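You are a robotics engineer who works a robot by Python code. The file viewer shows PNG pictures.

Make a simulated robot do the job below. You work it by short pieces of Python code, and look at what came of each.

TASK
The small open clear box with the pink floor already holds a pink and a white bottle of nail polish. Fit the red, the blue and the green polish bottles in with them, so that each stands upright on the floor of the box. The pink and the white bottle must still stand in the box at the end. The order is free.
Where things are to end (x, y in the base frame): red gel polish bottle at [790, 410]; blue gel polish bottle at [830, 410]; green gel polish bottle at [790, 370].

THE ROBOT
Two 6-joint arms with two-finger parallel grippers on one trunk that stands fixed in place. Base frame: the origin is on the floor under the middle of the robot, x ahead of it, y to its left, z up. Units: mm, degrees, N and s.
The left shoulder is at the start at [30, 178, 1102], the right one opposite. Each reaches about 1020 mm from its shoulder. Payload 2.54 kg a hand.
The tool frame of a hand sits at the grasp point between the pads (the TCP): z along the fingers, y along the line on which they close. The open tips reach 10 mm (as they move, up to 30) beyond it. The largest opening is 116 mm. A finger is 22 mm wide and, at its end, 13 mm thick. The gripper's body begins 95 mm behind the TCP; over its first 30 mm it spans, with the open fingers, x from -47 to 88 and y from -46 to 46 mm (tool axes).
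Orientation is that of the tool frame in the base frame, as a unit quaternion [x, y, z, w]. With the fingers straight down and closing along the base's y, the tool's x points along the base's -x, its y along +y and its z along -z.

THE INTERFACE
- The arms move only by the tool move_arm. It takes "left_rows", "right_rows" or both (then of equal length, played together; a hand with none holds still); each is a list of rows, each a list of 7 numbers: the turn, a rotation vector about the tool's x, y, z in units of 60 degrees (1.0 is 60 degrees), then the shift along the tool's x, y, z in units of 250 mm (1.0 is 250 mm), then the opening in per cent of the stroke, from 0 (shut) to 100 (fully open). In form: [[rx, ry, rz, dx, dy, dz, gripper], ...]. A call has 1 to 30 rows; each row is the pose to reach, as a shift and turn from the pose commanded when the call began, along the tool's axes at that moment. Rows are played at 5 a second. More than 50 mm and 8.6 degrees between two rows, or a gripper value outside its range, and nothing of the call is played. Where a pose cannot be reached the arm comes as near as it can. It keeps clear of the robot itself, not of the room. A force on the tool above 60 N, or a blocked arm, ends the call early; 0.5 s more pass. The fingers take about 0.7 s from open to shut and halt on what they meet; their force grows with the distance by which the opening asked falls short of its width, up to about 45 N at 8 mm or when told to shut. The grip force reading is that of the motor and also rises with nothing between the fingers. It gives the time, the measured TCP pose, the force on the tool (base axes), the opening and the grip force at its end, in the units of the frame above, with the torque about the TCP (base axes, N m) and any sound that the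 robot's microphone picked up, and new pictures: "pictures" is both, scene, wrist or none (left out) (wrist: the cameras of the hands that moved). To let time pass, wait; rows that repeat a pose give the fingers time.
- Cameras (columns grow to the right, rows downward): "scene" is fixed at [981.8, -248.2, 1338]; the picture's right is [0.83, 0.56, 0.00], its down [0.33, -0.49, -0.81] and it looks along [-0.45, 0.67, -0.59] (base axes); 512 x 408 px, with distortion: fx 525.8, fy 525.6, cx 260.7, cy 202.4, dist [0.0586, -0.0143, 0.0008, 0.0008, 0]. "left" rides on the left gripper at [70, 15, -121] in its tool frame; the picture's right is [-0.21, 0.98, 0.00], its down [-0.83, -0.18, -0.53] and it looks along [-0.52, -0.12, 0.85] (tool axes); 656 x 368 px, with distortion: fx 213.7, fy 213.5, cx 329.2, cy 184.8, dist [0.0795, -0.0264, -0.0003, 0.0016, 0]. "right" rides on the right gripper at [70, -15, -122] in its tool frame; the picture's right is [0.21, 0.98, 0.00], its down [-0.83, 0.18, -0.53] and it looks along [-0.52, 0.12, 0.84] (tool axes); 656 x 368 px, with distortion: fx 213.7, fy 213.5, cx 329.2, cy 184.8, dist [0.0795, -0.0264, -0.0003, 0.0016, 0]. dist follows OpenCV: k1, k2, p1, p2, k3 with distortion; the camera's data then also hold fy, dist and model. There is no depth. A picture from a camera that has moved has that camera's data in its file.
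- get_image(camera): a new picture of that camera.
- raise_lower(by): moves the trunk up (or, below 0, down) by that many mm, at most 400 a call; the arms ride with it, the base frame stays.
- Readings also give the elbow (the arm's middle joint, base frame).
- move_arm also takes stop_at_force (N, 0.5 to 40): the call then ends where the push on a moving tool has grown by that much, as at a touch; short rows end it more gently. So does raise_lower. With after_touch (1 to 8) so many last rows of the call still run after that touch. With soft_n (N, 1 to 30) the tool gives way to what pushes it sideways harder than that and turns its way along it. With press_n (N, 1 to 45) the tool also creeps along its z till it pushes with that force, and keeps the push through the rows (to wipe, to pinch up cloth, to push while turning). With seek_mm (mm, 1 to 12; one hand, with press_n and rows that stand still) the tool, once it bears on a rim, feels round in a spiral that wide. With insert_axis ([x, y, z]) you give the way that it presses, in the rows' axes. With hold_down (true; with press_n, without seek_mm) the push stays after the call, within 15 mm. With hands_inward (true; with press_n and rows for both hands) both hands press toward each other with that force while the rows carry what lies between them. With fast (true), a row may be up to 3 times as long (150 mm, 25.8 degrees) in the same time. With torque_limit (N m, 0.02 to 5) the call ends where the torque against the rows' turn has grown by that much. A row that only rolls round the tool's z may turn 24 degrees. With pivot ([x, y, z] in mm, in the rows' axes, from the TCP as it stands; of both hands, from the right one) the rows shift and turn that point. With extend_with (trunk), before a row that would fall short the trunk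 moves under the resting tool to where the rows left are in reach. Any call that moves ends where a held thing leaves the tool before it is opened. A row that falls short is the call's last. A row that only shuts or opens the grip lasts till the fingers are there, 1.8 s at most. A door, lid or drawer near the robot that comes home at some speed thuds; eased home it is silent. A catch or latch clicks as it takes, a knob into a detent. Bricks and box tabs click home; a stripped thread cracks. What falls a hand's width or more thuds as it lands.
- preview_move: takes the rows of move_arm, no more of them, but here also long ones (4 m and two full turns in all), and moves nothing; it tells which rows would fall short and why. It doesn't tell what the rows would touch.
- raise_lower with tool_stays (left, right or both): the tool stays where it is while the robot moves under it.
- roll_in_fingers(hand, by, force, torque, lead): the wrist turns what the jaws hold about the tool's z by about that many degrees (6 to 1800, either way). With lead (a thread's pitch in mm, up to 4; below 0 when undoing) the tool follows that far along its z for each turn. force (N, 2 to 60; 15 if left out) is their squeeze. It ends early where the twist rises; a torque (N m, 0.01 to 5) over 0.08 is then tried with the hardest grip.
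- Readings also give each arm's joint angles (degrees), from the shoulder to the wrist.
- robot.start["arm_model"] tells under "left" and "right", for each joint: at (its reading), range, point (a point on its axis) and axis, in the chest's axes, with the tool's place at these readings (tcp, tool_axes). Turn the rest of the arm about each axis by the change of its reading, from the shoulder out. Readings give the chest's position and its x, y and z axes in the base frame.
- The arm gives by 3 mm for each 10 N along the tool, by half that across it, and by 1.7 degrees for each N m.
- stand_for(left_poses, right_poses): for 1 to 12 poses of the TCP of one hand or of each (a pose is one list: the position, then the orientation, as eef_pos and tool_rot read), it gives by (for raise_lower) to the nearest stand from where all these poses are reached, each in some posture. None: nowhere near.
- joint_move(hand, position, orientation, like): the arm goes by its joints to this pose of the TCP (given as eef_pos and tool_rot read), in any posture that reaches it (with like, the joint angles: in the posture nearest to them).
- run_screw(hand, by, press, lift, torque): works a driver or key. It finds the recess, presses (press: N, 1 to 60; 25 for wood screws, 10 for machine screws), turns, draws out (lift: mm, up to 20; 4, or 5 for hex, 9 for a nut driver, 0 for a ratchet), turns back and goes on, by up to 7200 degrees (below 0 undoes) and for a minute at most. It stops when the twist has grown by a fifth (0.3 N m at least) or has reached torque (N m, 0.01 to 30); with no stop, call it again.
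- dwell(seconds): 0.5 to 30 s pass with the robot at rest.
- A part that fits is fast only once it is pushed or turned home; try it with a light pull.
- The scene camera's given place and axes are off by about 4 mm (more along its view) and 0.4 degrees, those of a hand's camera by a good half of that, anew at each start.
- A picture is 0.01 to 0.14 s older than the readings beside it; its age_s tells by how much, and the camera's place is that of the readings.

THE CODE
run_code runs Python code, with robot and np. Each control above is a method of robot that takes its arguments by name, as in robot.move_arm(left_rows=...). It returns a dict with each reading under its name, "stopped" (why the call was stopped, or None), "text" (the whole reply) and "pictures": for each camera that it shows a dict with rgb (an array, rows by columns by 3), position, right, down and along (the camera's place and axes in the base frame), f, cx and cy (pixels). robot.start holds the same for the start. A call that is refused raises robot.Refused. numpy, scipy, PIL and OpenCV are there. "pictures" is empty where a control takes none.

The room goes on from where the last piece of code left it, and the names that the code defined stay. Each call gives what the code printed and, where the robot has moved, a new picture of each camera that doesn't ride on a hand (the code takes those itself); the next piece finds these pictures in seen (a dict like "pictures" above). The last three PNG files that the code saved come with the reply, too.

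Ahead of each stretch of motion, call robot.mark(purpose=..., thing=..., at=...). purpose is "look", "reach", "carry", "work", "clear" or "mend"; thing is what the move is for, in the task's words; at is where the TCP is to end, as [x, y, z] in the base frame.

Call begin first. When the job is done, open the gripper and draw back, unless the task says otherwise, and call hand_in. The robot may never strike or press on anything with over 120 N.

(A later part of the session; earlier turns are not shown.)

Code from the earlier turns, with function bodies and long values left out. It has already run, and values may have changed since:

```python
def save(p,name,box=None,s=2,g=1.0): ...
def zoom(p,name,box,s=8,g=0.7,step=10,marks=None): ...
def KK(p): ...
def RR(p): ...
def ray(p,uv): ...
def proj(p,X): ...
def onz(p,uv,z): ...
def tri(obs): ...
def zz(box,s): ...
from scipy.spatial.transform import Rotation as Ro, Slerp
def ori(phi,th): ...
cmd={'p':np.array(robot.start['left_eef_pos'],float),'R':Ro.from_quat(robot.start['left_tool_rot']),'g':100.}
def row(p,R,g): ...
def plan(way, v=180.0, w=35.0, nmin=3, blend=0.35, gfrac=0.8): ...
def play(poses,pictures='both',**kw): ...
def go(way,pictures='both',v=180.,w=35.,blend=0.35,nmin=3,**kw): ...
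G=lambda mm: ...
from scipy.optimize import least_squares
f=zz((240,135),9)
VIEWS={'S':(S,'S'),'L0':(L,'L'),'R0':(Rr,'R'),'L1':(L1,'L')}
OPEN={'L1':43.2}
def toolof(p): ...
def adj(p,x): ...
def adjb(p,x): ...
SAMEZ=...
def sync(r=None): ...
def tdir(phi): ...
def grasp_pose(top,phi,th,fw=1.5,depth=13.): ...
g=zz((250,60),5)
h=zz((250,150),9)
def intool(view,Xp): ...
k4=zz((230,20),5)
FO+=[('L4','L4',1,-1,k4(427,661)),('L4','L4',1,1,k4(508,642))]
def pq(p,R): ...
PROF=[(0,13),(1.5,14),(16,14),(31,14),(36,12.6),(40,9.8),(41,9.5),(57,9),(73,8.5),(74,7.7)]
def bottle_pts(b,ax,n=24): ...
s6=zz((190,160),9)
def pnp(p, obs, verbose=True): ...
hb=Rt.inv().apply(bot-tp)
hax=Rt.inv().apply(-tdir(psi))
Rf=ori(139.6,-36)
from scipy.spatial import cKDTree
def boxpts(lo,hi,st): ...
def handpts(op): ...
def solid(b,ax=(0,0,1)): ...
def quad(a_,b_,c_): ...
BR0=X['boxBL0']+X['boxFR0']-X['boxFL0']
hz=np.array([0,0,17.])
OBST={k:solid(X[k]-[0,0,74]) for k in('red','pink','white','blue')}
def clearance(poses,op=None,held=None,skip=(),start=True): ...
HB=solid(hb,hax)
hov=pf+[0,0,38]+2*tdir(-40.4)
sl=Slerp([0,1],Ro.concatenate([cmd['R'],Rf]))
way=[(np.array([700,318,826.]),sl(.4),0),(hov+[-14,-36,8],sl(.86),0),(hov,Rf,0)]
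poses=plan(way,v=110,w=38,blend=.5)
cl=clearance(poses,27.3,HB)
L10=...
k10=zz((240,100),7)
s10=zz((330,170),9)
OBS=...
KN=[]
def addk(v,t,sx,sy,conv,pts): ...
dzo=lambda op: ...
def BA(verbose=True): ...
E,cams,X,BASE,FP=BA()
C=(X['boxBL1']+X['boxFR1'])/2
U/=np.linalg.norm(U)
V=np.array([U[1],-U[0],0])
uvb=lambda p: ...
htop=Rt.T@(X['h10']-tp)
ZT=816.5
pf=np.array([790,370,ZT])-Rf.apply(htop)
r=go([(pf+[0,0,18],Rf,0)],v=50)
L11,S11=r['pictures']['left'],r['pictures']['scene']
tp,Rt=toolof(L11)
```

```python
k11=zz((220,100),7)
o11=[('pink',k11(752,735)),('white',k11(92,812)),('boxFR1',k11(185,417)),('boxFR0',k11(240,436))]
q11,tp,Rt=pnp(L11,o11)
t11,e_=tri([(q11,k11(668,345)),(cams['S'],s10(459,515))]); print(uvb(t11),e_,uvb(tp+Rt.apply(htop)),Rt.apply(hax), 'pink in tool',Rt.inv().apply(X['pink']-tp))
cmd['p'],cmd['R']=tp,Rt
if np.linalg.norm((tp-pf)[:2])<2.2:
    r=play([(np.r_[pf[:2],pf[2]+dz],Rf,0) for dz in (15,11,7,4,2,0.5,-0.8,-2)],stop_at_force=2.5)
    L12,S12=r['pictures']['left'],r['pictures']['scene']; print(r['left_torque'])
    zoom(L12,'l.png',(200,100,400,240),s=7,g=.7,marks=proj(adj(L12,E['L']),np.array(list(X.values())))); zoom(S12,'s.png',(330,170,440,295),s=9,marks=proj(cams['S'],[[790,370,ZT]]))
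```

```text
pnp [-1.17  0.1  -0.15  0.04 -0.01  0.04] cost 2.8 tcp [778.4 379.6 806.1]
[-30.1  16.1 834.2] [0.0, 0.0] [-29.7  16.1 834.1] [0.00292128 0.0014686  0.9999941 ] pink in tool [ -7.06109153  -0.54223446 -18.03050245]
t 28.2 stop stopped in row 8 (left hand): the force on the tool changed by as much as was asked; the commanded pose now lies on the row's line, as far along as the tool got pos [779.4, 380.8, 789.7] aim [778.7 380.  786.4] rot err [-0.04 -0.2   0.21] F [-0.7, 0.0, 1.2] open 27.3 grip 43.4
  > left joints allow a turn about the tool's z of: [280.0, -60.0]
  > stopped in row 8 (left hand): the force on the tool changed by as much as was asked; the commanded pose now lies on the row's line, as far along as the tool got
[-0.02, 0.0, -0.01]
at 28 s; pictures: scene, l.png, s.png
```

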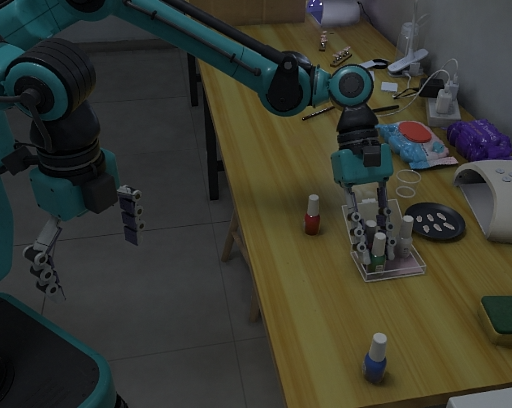

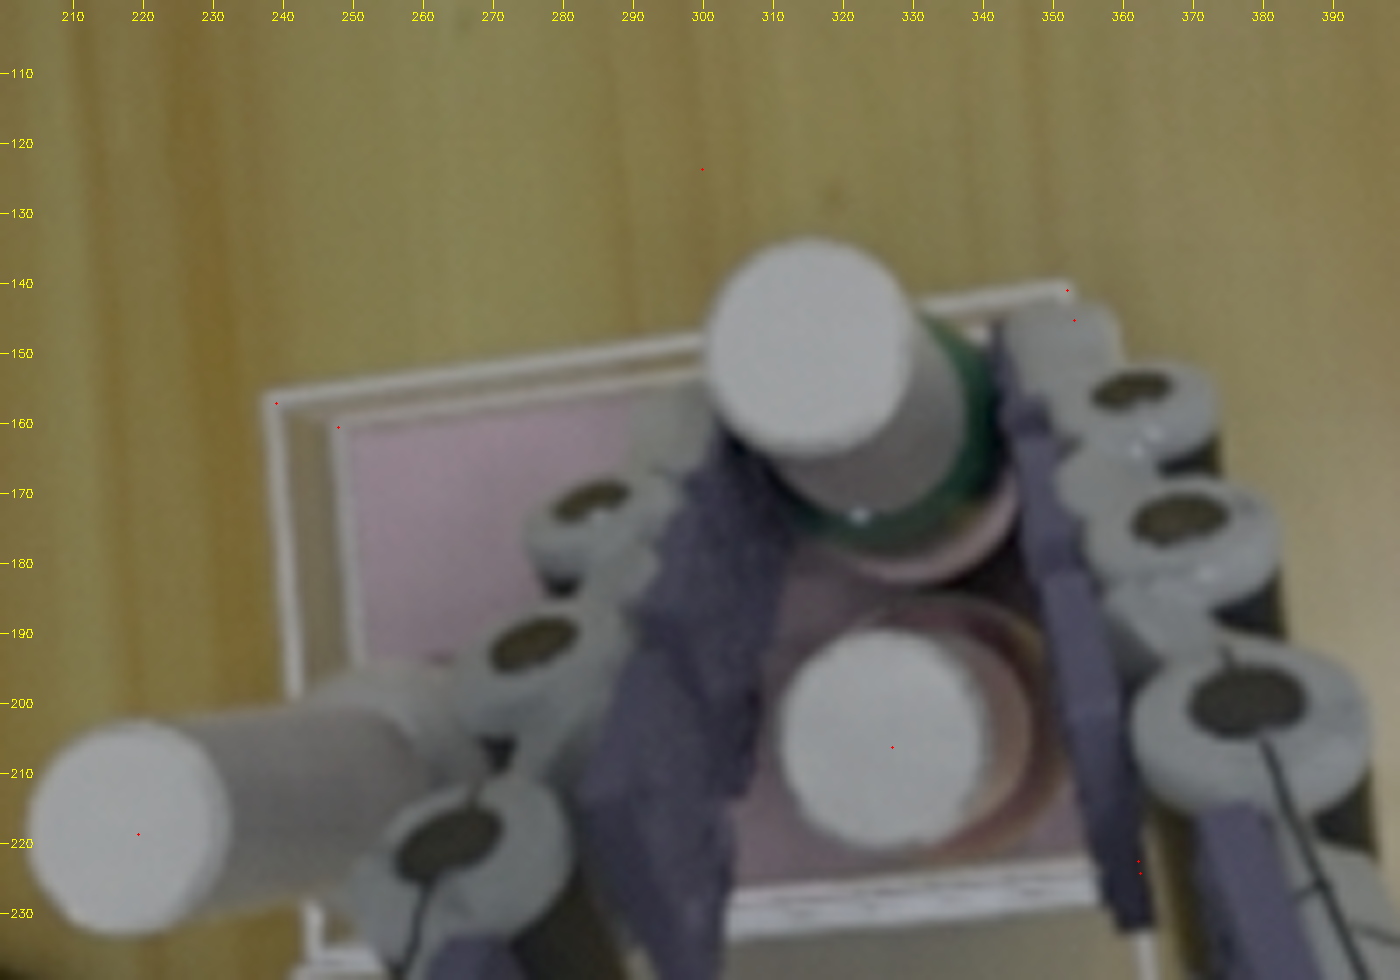

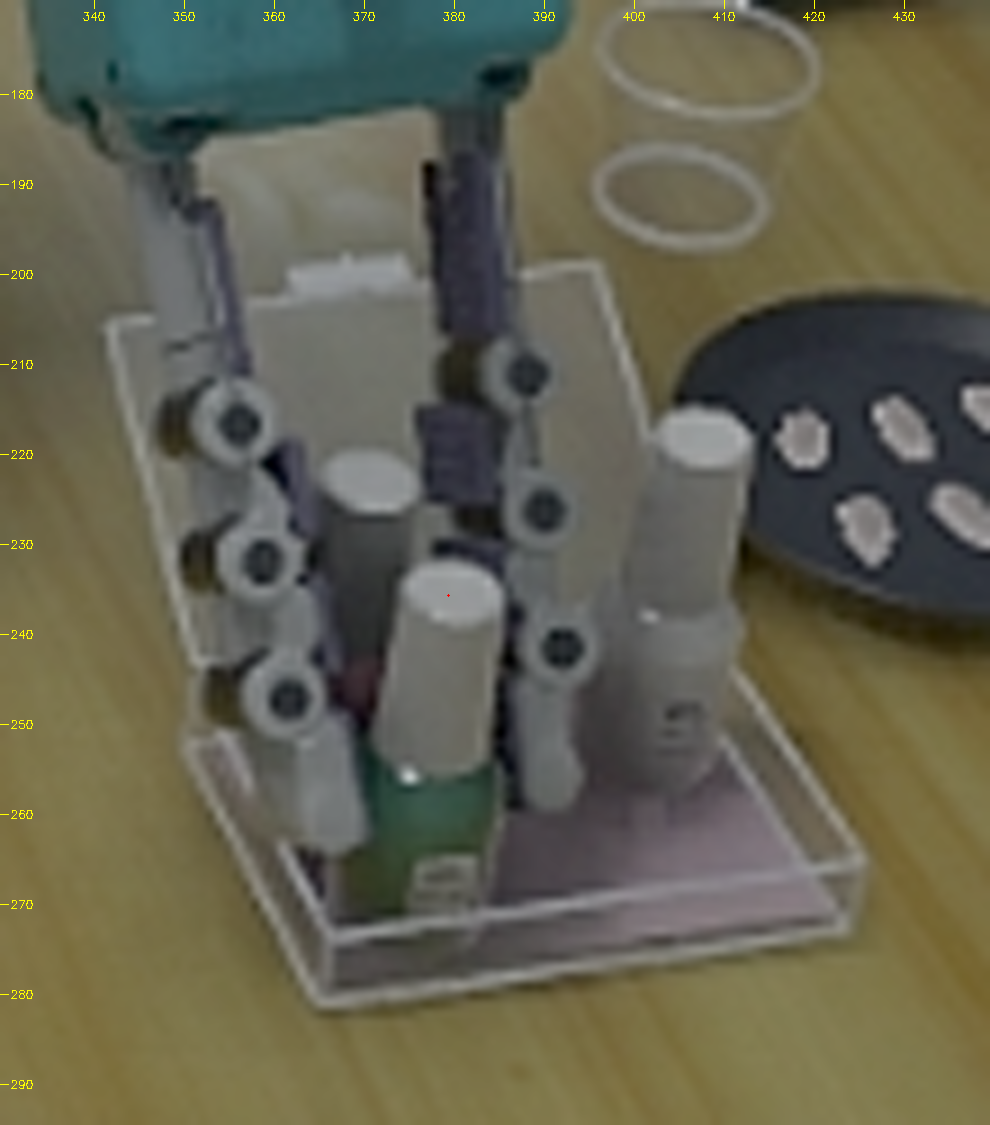

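```python
OBST={k:solid(X[k]-[0,0,74]) for k in('red','pink','white','blue')}
BR0=X['boxBL0']+X['boxFR0']-X['boxFL0']
OBST['box']=np.concatenate([quad(p_,q_,p_+hz) for p_,q_ in[(X['boxBL0'],X['boxFL0']),(X['boxFL0'],X['boxFR0']),(X['boxFR0'],BR0),(BR0,X['boxBL0'])]])
OBST['lid']=quad(X['lidL'],X['lidR'],X['boxBL1']); OBST['green']=solid(np.array([790.4,370.3,ZT-74]))
k12=zz((200,100),7)
q12,tp,Rt=pnp(L12,[('pink',k12(882,740)),('white',k12(127,828)),('boxFR1',k12(271,399)),('boxFR0',k12(337,422)),('boxFL1',k12(1066,286))])
cmd['p'],cmd['R']=tp,Rt; print(uvb(tp+Rt.apply(htop)))
THB=32
Rb=ori(180-30,-THB); gb=X['blue']-[0,0,74-22]-Rb.apply([-2,0,28.7])
Rbp=ori(180-44,-THB); tb=np.array([831.2,412.4,ZT]); pb=tb-[0,0,74-22]-Rbp.apply([-2,0,28.7]); print(uvb(tb),gb,pb)
preb=gb-25*Rb.apply([0,0,1])+[0,0,32]
rel=[(tp,Rt,G(30)),(tp,Rt,G(36))]
g0=cmd['g']; cmd['g']=G(36)
poses=plan([(tp+[0,0,90],Rt,G(36)),(preb+[-8,30,22],Rb,G(48)),(preb,Rb,G(48))],v=150,blend=.3); cmd['g']=g0
cl=clearance(rel[1:]+poses,start=False); print(len(poses),cl)
pv=robot.preview_move(left_rows=[row(*x) for x in rel+poses+[(gb,Rb,0),(gb+[0,0,45],Rb,0),(pb+[20,-30,45],Rbp,0),(pb+[2,-2,38],Rbp,0),(pb,Rbp,0),(pb+[0,0,80],Rbp,0)]])['text']; print(pv)
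print('place',clearance([(pb+[0,0,38],Rbp,0),(pb+[0,0,20],Rbp,0),(pb,Rbp,0)],27.3,start=False),clearance([(pb+[0,0,38],Rbp,0),(pb+[0,0,20],Rbp,0),(pb,Rbp,0)],37,start=False))
```

```text
pnp [-0.67  0.02 -0.44  0.03 -0.06  0.05] cost 2.7 tcp [779.6 380.7 788.9]
[-28.2  15.9 817.1]
[ 29.8  16.1 816.5] [857.3965688  198.6899537  786.28764363] [821.47985859 421.78663145 789.89881889]
13 {'hand-table': 19.2, 'hand-red': 25.9, 'hand-pink': 6.3, 'hand-white': 7.3, 'hand-blue': 17.2, 'hand-box': 1.1, 'hand-lid': 32.5, 'hand-green': 2.9}
left hand would fall short: row 18, 21 (row 18: joint 2 at its end (1 is at the shoulder); short by 7.0 mm and 0.0 degrees; the last pose is in reach with the trunk moved by 50.0 mm; with extend_with the robot looks for a place from which the rows are in reach)
place {'hand-table': 19.8, 'hand-pink': 13.4, 'hand-white': 3.5, 'hand-box': 1.6, 'hand-lid': 35.7, 'hand-green': 10.6} {'hand-table': 19.8, 'hand-pink': 9.2, 'hand-white': 7.7, 'hand-box': 1.6, 'hand-lid': 35.7, 'hand-green': 6.3}
at 28 s; pictures: scene
```

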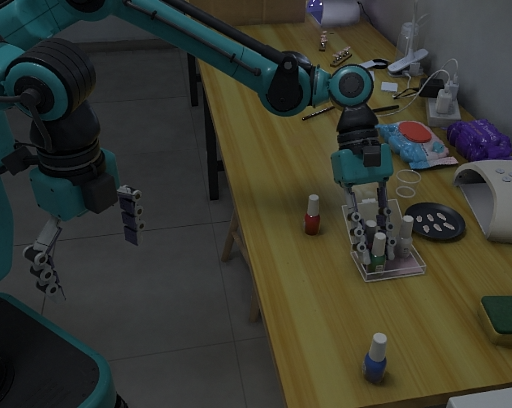

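```python
THB=35
Rb=ori(180-30,-THB); gb=X['blue']-[0,0,74-22]-Rb.apply([-2,0,28.7])
Rbp=ori(180-43,-THB); pb=tb-[0,0,74-22]-Rbp.apply([-2,0,28.7])
preb=gb-25*Rb.apply([0,0,1])+[0,0,32]
g0=cmd['g']; cmd['g']=G(36)
poses=plan([(tp+[0,0,92],Rt,G(36)),(preb+[-8,30,24],Rb,G(48)),(preb,Rb,G(48))],v=130,blend=.3); cmd['g']=g0
cl=clearance(rel[1:]+poses,start=False); print(len(poses),cl)
pv=robot.preview_move(left_rows=[row(*x) for x in rel+poses+[(gb,Rb,0),(gb+[0,0,45],Rb,0),(pb+[12,-30,45],Rbp,0),(pb+[2,-2,38],Rbp,0),(pb,Rbp,0),(pb+[0,0,85],Rbp,0)]])['text']; print(pv)
robot.mark(purpose='clear',thing='green gel polish bottle',at=[float(x) for x in (tp+[0,0,80]).round()])
r=play(rel,pictures='wrist')
zoom(r['pictures']['left'],'l0.png',(200,100,400,240),s=5,g=.7)
if r['left_opening']>33 and cl['hand-green']>2.5:
    r=go([(tp+[0,0,76],Rt,G(36))],v=120,pictures=None)
    robot.mark(purpose='reach',thing='blue gel polish bottle',at=[float(x) for x in gb.round()])
    poses=plan([(preb+[-10,34,30],Rb,G(48)),(preb,Rb,G(48))],v=160,blend=.5); cl=clearance(poses); print(cl)
    if min(cl.values())>8:
        r=play(poses); L13,S13=r['pictures']['left'],r['pictures']['scene']
        bp=bottle_pts(X['blue']-[0,0,74],[0,0,1])
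        zoom(L13,'l.png',(250,90,400,220),s=8,g=.7,marks=proj(adj(L13,E['L']),X['blue'])); zoom(S13,'s.png',(310,200,440,400),s=6)
```

```text
15 {'hand-table': 19.2, 'hand-red': 25.9, 'hand-pink': 6.3, 'hand-white': 7.3, 'hand-blue': 17.6, 'hand-box': 1.1, 'hand-lid': 32.5, 'hand-green': 2.9}
every row is in reach
t 28.9 stop None pos [779.8, 379.0, 788.8] aim [779.6 380.7 788.9] rot err [-0.22  0.19  0.12] F [0.8, 0.1, 0.6] open 36.6 grip 0.0
  > left joints allow a turn about the tool's z of: [280.0, -60.0]
t 30.8 stop None pos [779.3, 381.1, 866.4] aim [779.6 380.7 864.9] rot err [-0.22  0.19  0.12] F [0.3, -0.4, -0.6] open 36.6 grip 0.1
  > left joints allow a turn about the tool's z of: [280.0, -60.0]
{'hand-pink': 28.9, 'hand-white': 33.9, 'hand-blue': 17.7, 'hand-green': 20.4}
t 33.1 stop None pos [843.6, 206.0, 841.3] aim [843.8 206.5 838. ] rot err [ 0.04  0.18 -0.01] F [-0.8, -0.2, 0.0] open 48.0 grip 0.0
  > left joints allow a turn about the tool's z of: [300.0, -30.0]
at 33 s; pictures: scene, l0.png, l.png, s.png
```

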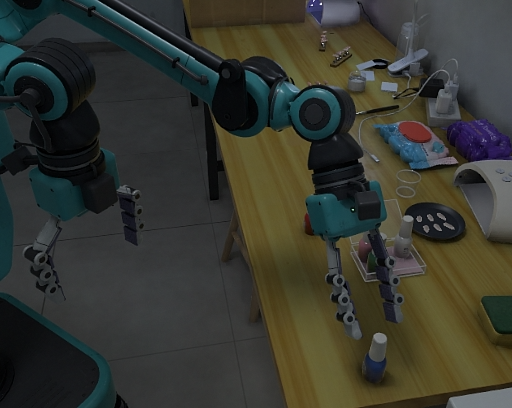

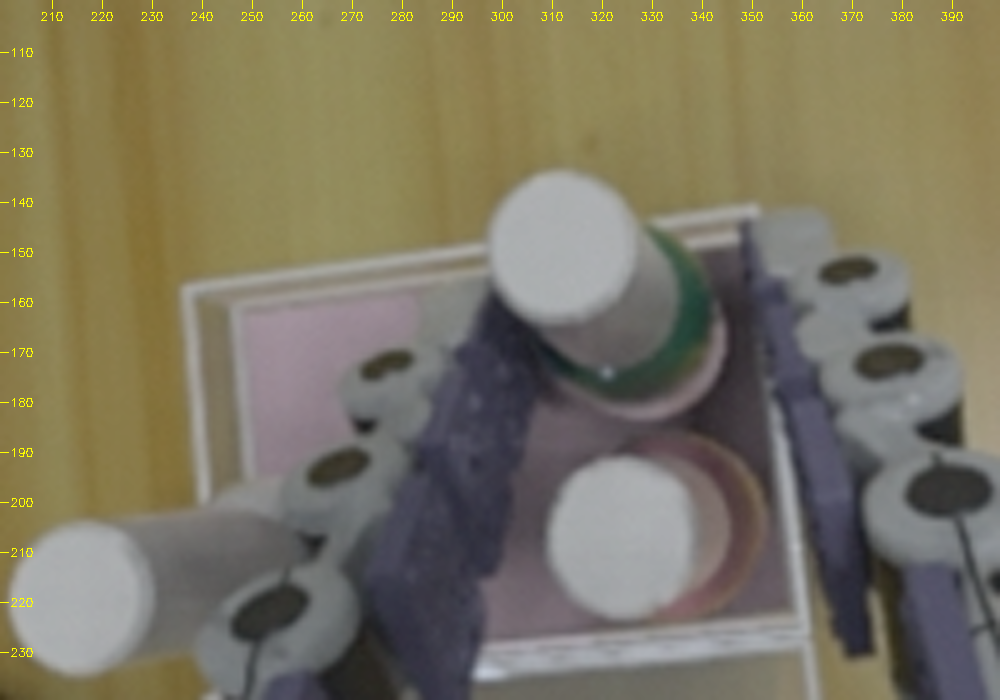

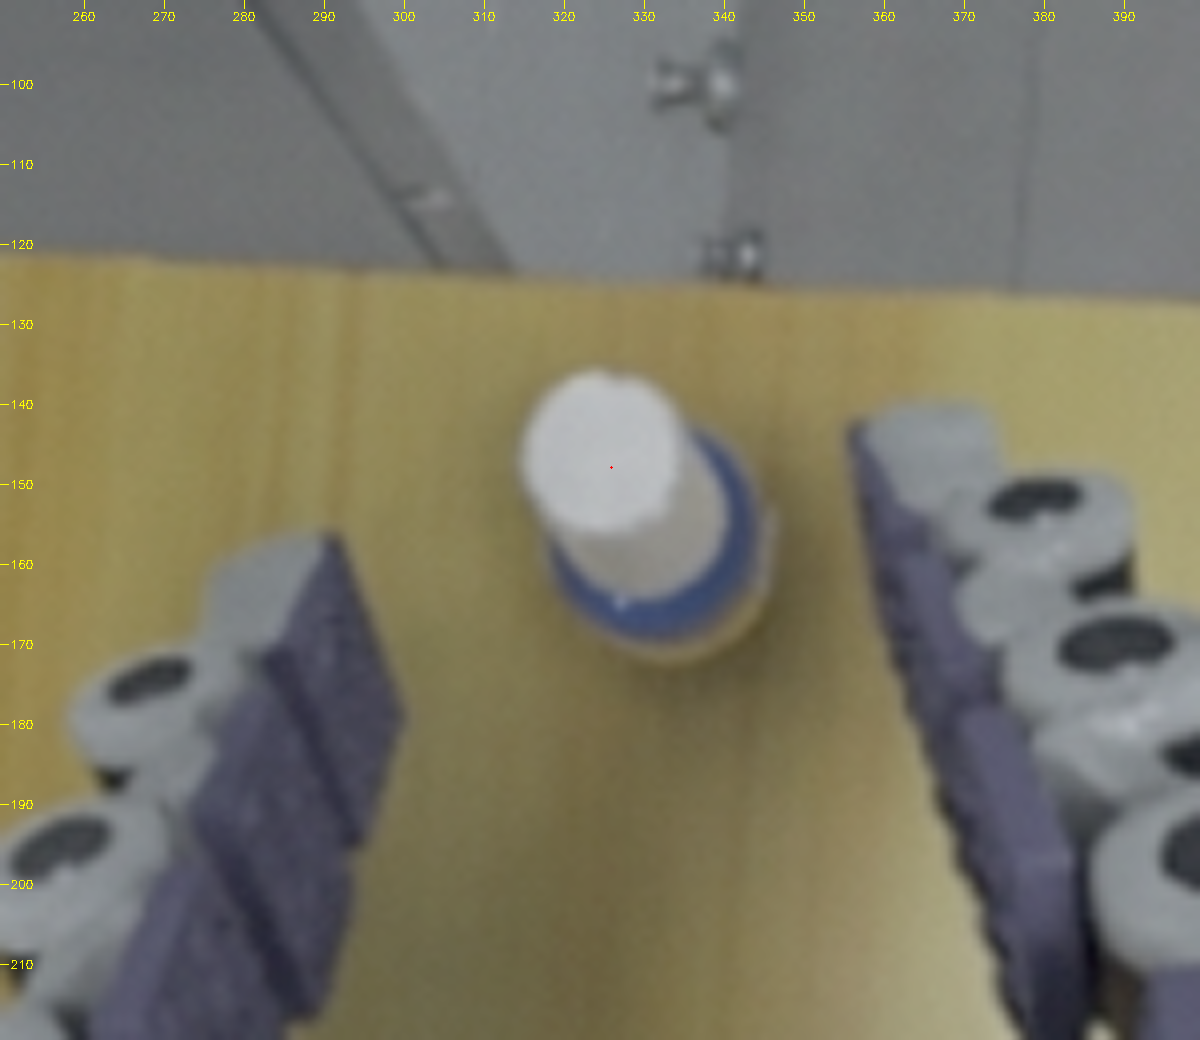

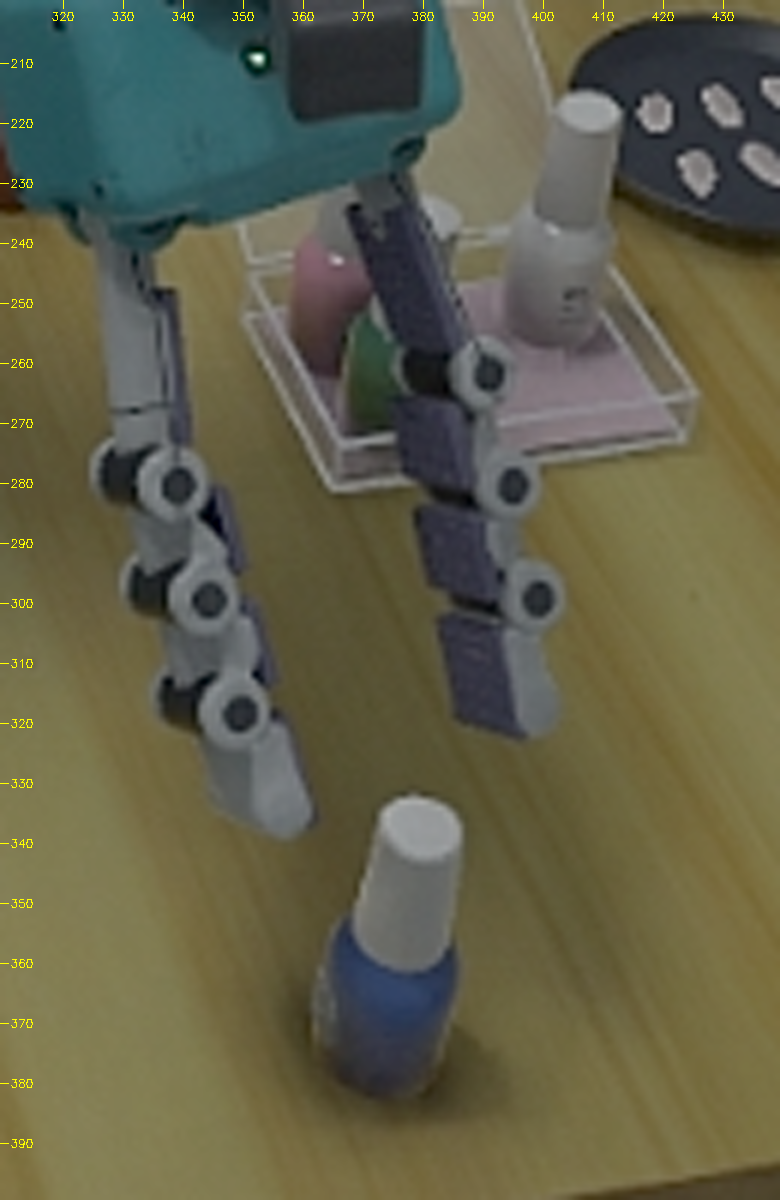

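```python
k13=zz((250,90),8); s13=zz((310,200),6)
VIEWS['L13']=(L13,'L'); OPEN['L13']=48.0
OBS+=[('blue','L13',k13(600,453))]
addk('S','L13',1,1,s13,[(241,714),(209,601),(177,487)]); addk('S','L13',1,-1,s13,[(538,597),(513,486),(489,375)])
addk('L13','L13',1,-1,k13,[(150,682),(60,846)]); addk('L13','L13',1,1,k13,[(1035,499),(1116,644)])
E,cams,X,BASE,FP=BA(False); print({k:X[k].round(1) for k in('blue','red','pink','white')})
C=(X['boxBL1']+X['boxFR1'])/2; ZT=X['white'][2]
tp,Rt=toolof(BASE['L13']); cmd['p'],cmd['R']=tp,Ro.from_matrix(Rt)
gb=X['blue']-[0,0,74-22]-Rb.apply([-2,0,28.7])
r=go([(gb,Rb,G(48))],v=90)
L14,S14=r['pictures']['left'],r['pictures']['scene']
zoom(L14,'l.png',(250,90,400,220),s=8,g=.7,marks=proj(adj(L14,E['L']),X['blue'])); zoom(S14,'s.png',(310,200,440,400),s=6)
```

```text
{'blue': array([870. , 191.8, 813.2]), 'red': array([656.5, 404.6, 813.3]), 'pink': array([766.4, 390.6, 816.8]), 'white': array([809.4, 435. , 816.7])}
t 34.9 stop None pos [856.5, 197.0, 785.2] aim [857.1 199.2 785.9] rot err [-0.07  0.21 -0.05] F [-0.1, -0.8, -0.6] open 48.0 grip 0.2
  > left joints allow a turn about the tool's z of: [310.0, -30.0]
at 35 s; pictures: scene, l.png, s.png
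```

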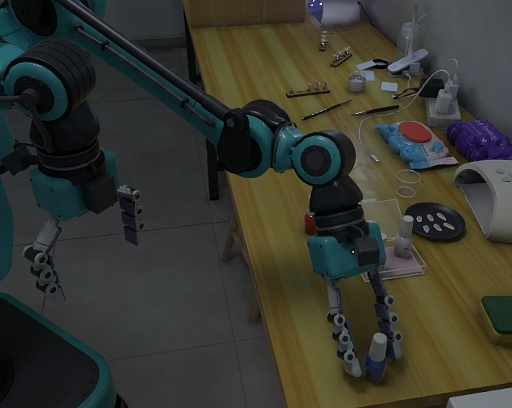

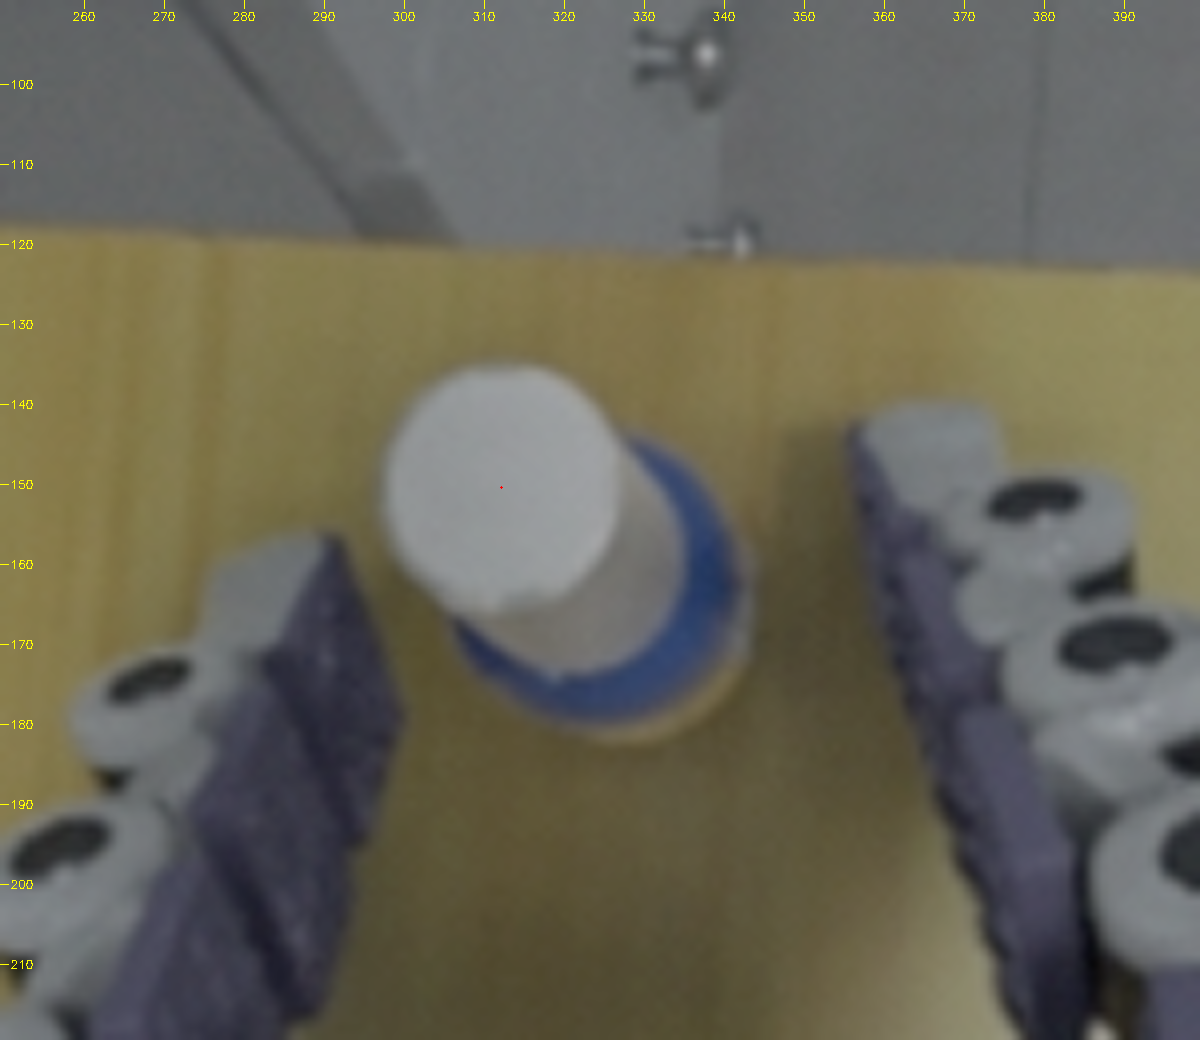

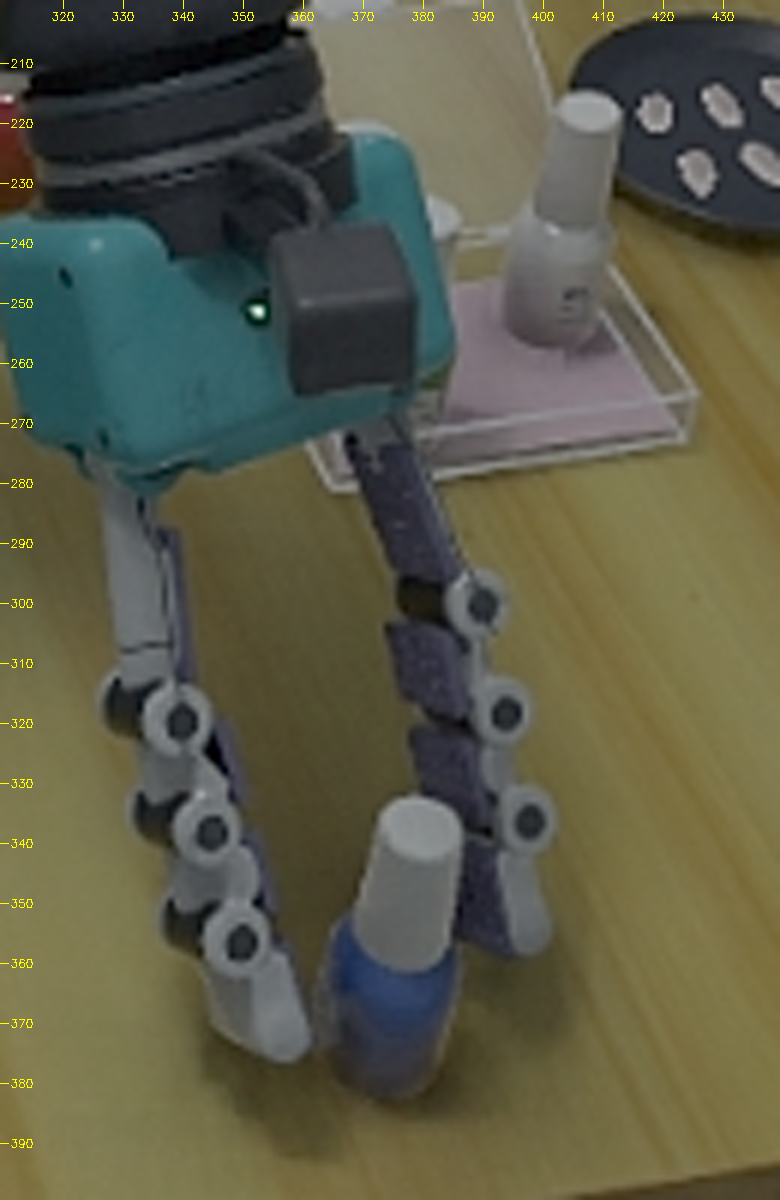

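```python
q14,tp,Rt=pnp(L14,[('blue',k13(501,486))]); cmd['p'],cmd['R']=tp,Rt
print(Rt.inv().apply(X['blue']-tp),htop)
r=play([((tp+gb)/2,Rb,G(45)),(gb,Rb,G(40)),(gb,Rb,G(34)),(gb,Rb,G(28)),(gb,Rb,G(20)),(gb,Rb,0)])
L15,S15=r['pictures']['left'],r['pictures']['scene']
zoom(L15,'l.png',(250,90,400,220),s=8,g=.7,marks=proj(adj(L15,E['L']),X['blue'])); zoom(S15,'s.png',(310,280,440,400),s=6,marks=proj(cams['S'],X['blue']))
```

```text
pnp [-0.01  0.05 -0.   -0.   -0.    0.  ] cost 0.0 tcp [856.5 198.4 784.9]
[ 28.47217788  -0.94500311 -14.67310606] [ 28.70190084   0.3        -13.92098878]
t 36.6 stop None pos [855.6, 199.6, 786.9] aim [857.1 199.2 785.9] rot err [ 0.23 -0.36  0.09] F [1.0, -0.8, 0.2] open 27.5 grip 43.9
  > left joints allow a turn about the tool's z of: [310.0, -30.0]
at 37 s; pictures: scene, l.png, s.png
```

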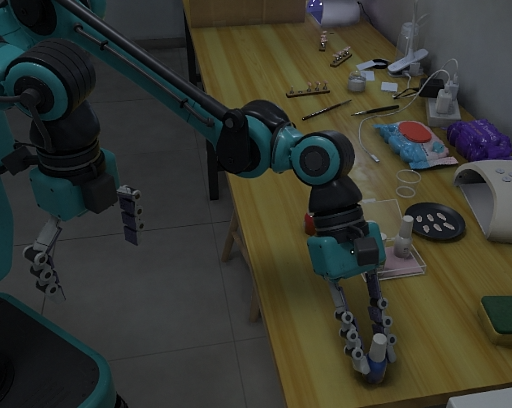

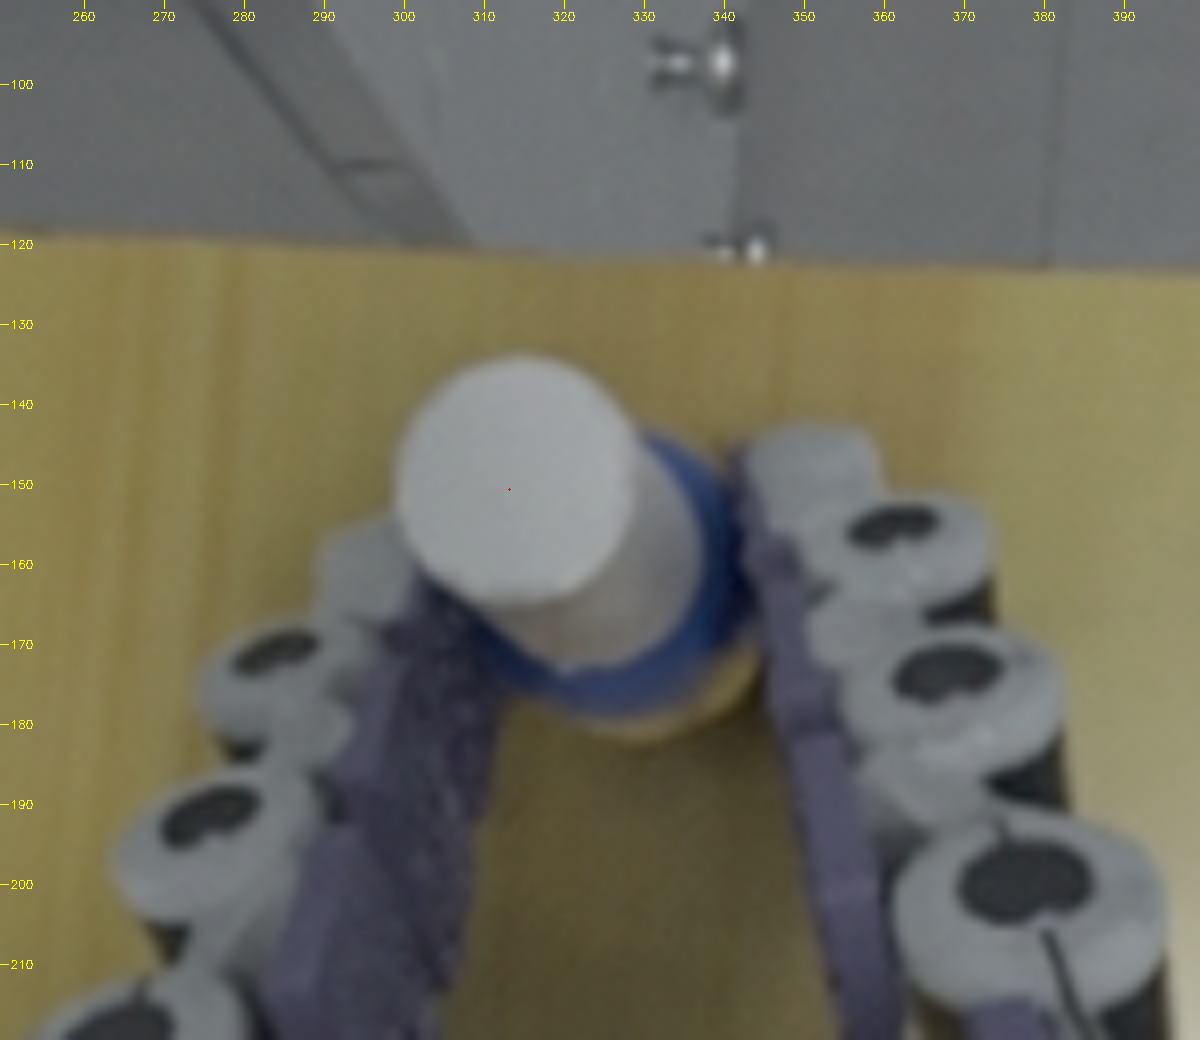

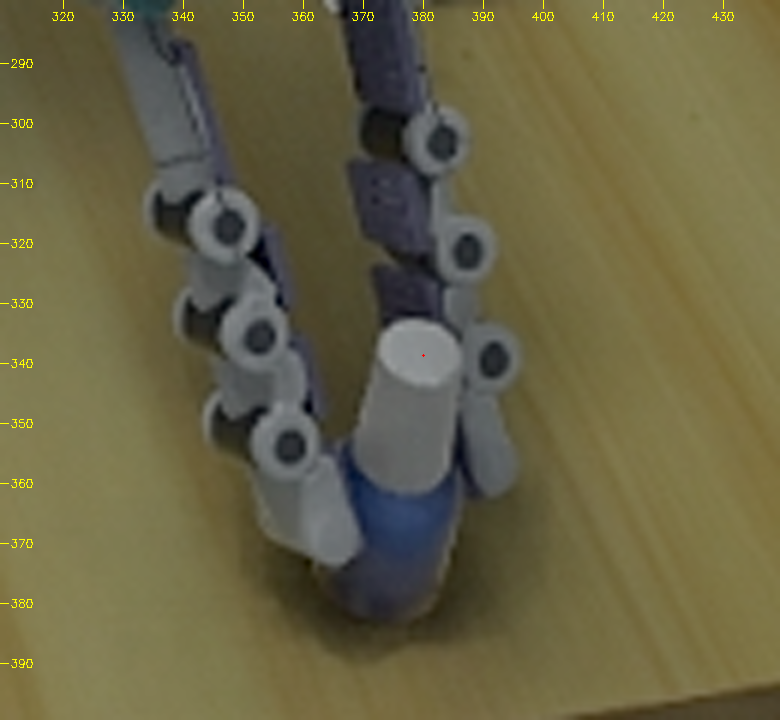

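```python
q15,tp,Rt=pnp(L15,[('blue',k13(515,479))]); cmd['p'],cmd['R']=tp,Rb
htb=Rt.inv().apply(X['blue']-tp); htb[1]=0; haxb=Rb.inv().apply([0,0,1]); print(htb,haxb)
HB=solid(htb-74*haxb,haxb); tb[2]=ZT
pb=tb-Rbp.apply(htb)
poses=plan([(tp+[-3,8,30],Rb,0),(pb+[16,-42,50],ori(180-41,-THB),0),(pb+[1.5,-1.5,36],Rbp,0)],v=130,blend=.5)
cl=clearance(poses,27.3,HB,skip=('blue',),start=False); print(len(poses),cl)
pv=robot.preview_move(left_rows=[row(*x) for x in poses])['text']; print(pv)
if min(v for k,v in cl.items() if 'table' not in k)>6.5 and pv.startswith('every'):
    robot.mark(purpose='carry',thing='blue gel polish bottle',at=[float(x) for x in pb.round()])
    r=play(poses); L16,S16=r['pictures']['left'],r['pictures']['scene']; print(r['left_joint angles'])
    zoom(L16,'l.png',(260,100,460,240),s=7,g=.7,marks=proj(adj(L16,E['L']),np.array(list(X.values())))); zoom(S16,'s.png',(340,170,450,295),s=9)
```

```text
pnp [-0.21  0.71 -0.05 -0.01 -0.    0.  ] cost 0.6 tcp [856.5 199.5 786.7]
[ 27.95099611   0.         -12.75777389] [ 0.57357644  0.         -0.81915204]
13 {'hand-table': 21.1, 'hand-pink': 17.4, 'hand-white': 7.2, 'hand-box': 38.2, 'hand-green': 4.8, 'held-table': 3.6, 'held-white': 7.3, 'held-box': 21.0, 'held-green': 28.6}
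every row is in reach
at 37 s; pictures: scene
```

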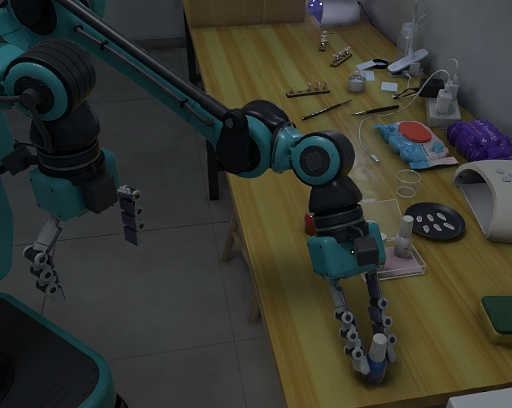

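```python
poses=plan([(tp+[-3,8,32],Rb,0),(pb+[14,-24,68],ori(180-41,-THB),0),(pb+[1.5,-1.5,38],Rbp,0)],v=130,blend=.5)
cl=clearance(poses,27.3,HB,skip=('blue',),start=False); print(len(poses),cl)
pv=robot.preview_move(left_rows=[row(*x) for x in poses])['text']; print(pv)
if min(v for k,v in cl.items() if 'table' not in k)>6.5 and pv.startswith('every'):
    robot.mark(purpose='carry',thing='blue gel polish bottle',at=[float(x) for x in pb.round()])
    r=play(poses); L16,S16=r['pictures']['left'],r['pictures']['scene']; print(r['left_joint angles'])
    zoom(L16,'l.png',(260,100,460,240),s=7,g=.7,marks=proj(adj(L16,E['L']),np.array(list(X.values())))); zoom(S16,'s.png',(340,170,450,295),s=9)
```

```text
14 {'hand-table': 21.0, 'hand-pink': 17.9, 'hand-white': 8.0, 'hand-green': 14.1, 'held-table': 3.5, 'held-white': 8.0, 'held-box': 23.0, 'held-green': 31.9}
every row is in reach
t 40.5 stop None pos [818.8, 420.6, 829.3] aim [821.3 421.5 828.2] rot err [ 0.04 -0.29  0.01] F [-0.1, -0.3, 0.3] open 27.5 grip 43.9
  > left joints allow a turn about the tool's z of: [280.0, -60.0]
[26.2, 71.3, 0.0, 95.5, 33.4, 77.8, 107.0]
at 40 s; pictures: scene, l.png, s.png
```

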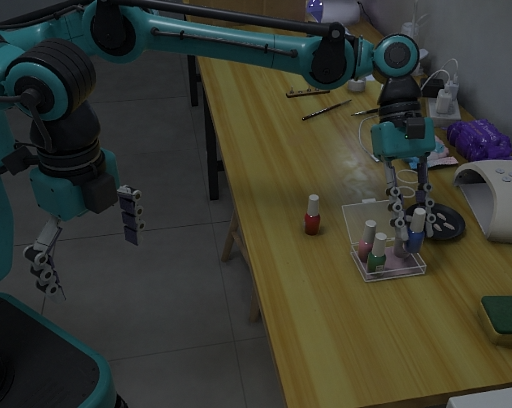

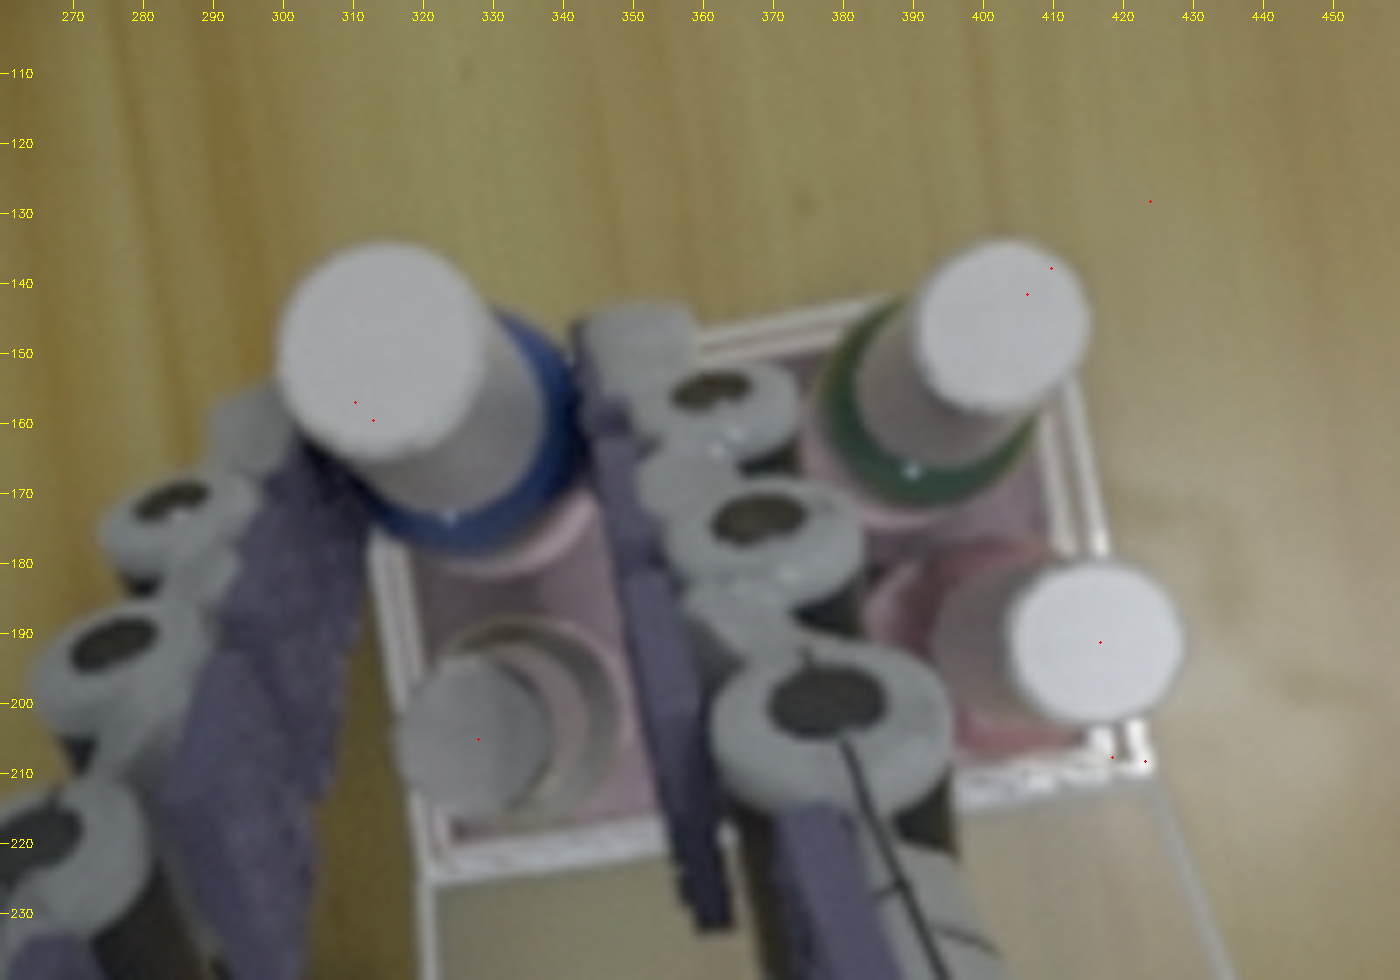

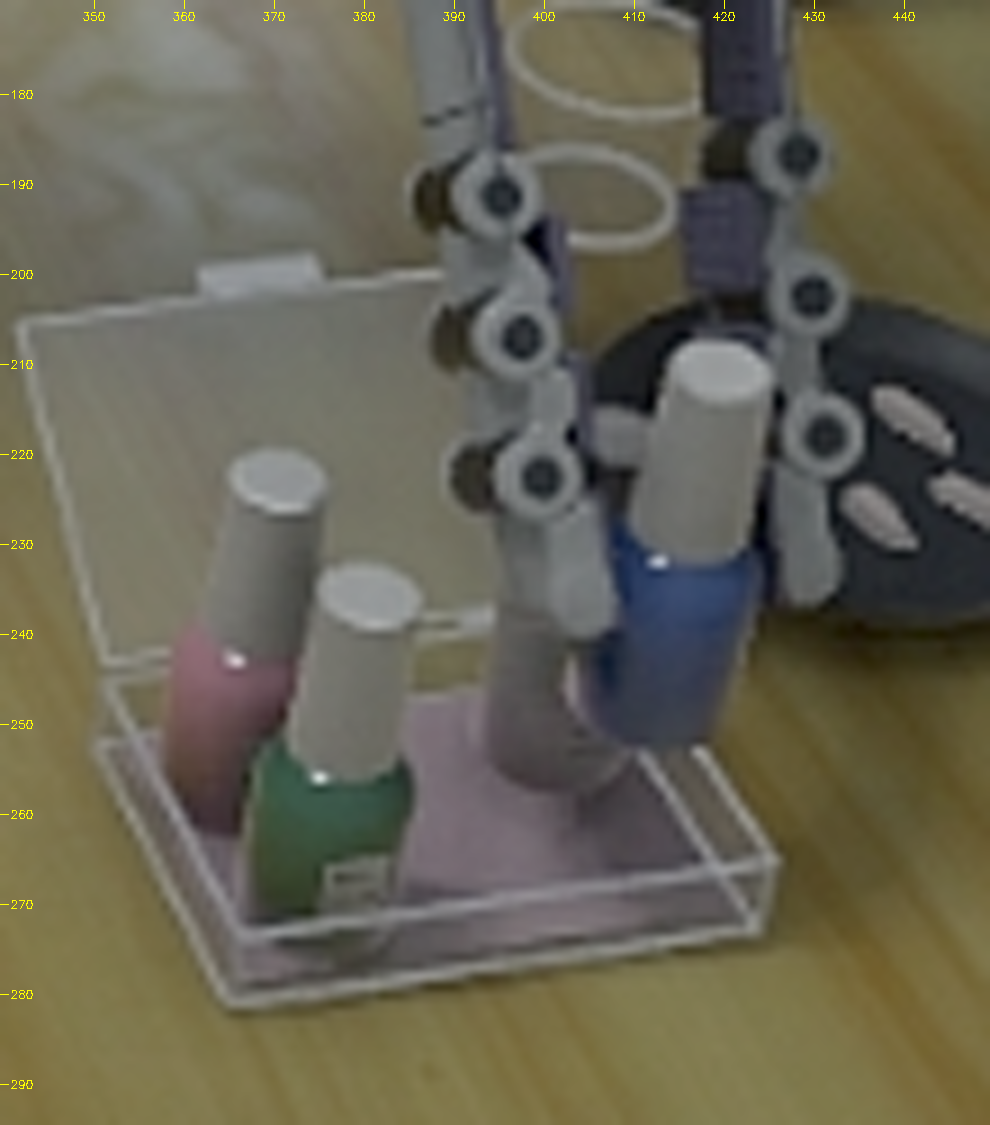

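```python
k16=zz((260,100),7); s16=zz((340,170),9)
q16,tp,Rt=pnp(L16,[('pink',k16(1097,643)),('white',k16(473,738)),('boxBL1',k16(1143,765))])
t16,e_=tri([(q16,k16(381,349)),(cams['S'],s16(720,371))]); print(uvb(t16),e_,uvb(tp+Rt.apply(htb)),Rt.apply(haxb))
gtop,e_=tri([(q16,k16(1002,324)),(cams['S'],s16(369,597))]); print('green',gtop,uvb(gtop),e_); X['greenP']=np.r_[gtop[:2],gtop[2]]
htb=(htb+Rt.inv().apply(t16-tp))/2; print(htb)
cmd['p'],cmd['R']=tp,Rbp
tb=np.array([831.3,412.6,ZT]); pb=tb-Rbp.apply(htb); print(uvb(tb))
r=go([(pb+[0,0,18],Rbp,0)],v=50)
L17,S17=r['pictures']['left'],r['pictures']['scene']
zoom(L17,'l.png',(260,100,460,240),s=7,g=.7,marks=proj(adj(L17,E['L']),np.array(list(X.values())))); zoom(S17,'s.png',(340,170,450,295),s=9,marks=proj(cams['S'],tb+[0,0,18]))
```

```text
pnp [-0.26 -0.26 -0.15 -0.02 -0.02  0.04] cost 1.0 tcp [819.4 420.5 828.2]
[ 27.5  17.  856.7] [0.2, 0.2] [ 27.5  17.3 854.7] [-5.97659287e-03 -9.05403159e-05  9.99982136e-01]
green [792.  370.3 816.7] [-27.8  17.1 816.7] [0.0, 0.0]
[ 2.83912353e+01 -9.63324665e-03 -1.36693362e+01]
[ 29.9  15.9 816.7]
t 41.9 stop None pos [821.1, 423.1, 806.3] aim [820.  423.1 807.2] rot err [ 0.04 -0.29  0.01] F [-1.0, 1.0, -1.1] open 27.5 grip 43.4
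  > left joints allow a turn about the tool's z of: [280.0, -60.0]
at 42 s; pictures: scene, l.png, s.png
```

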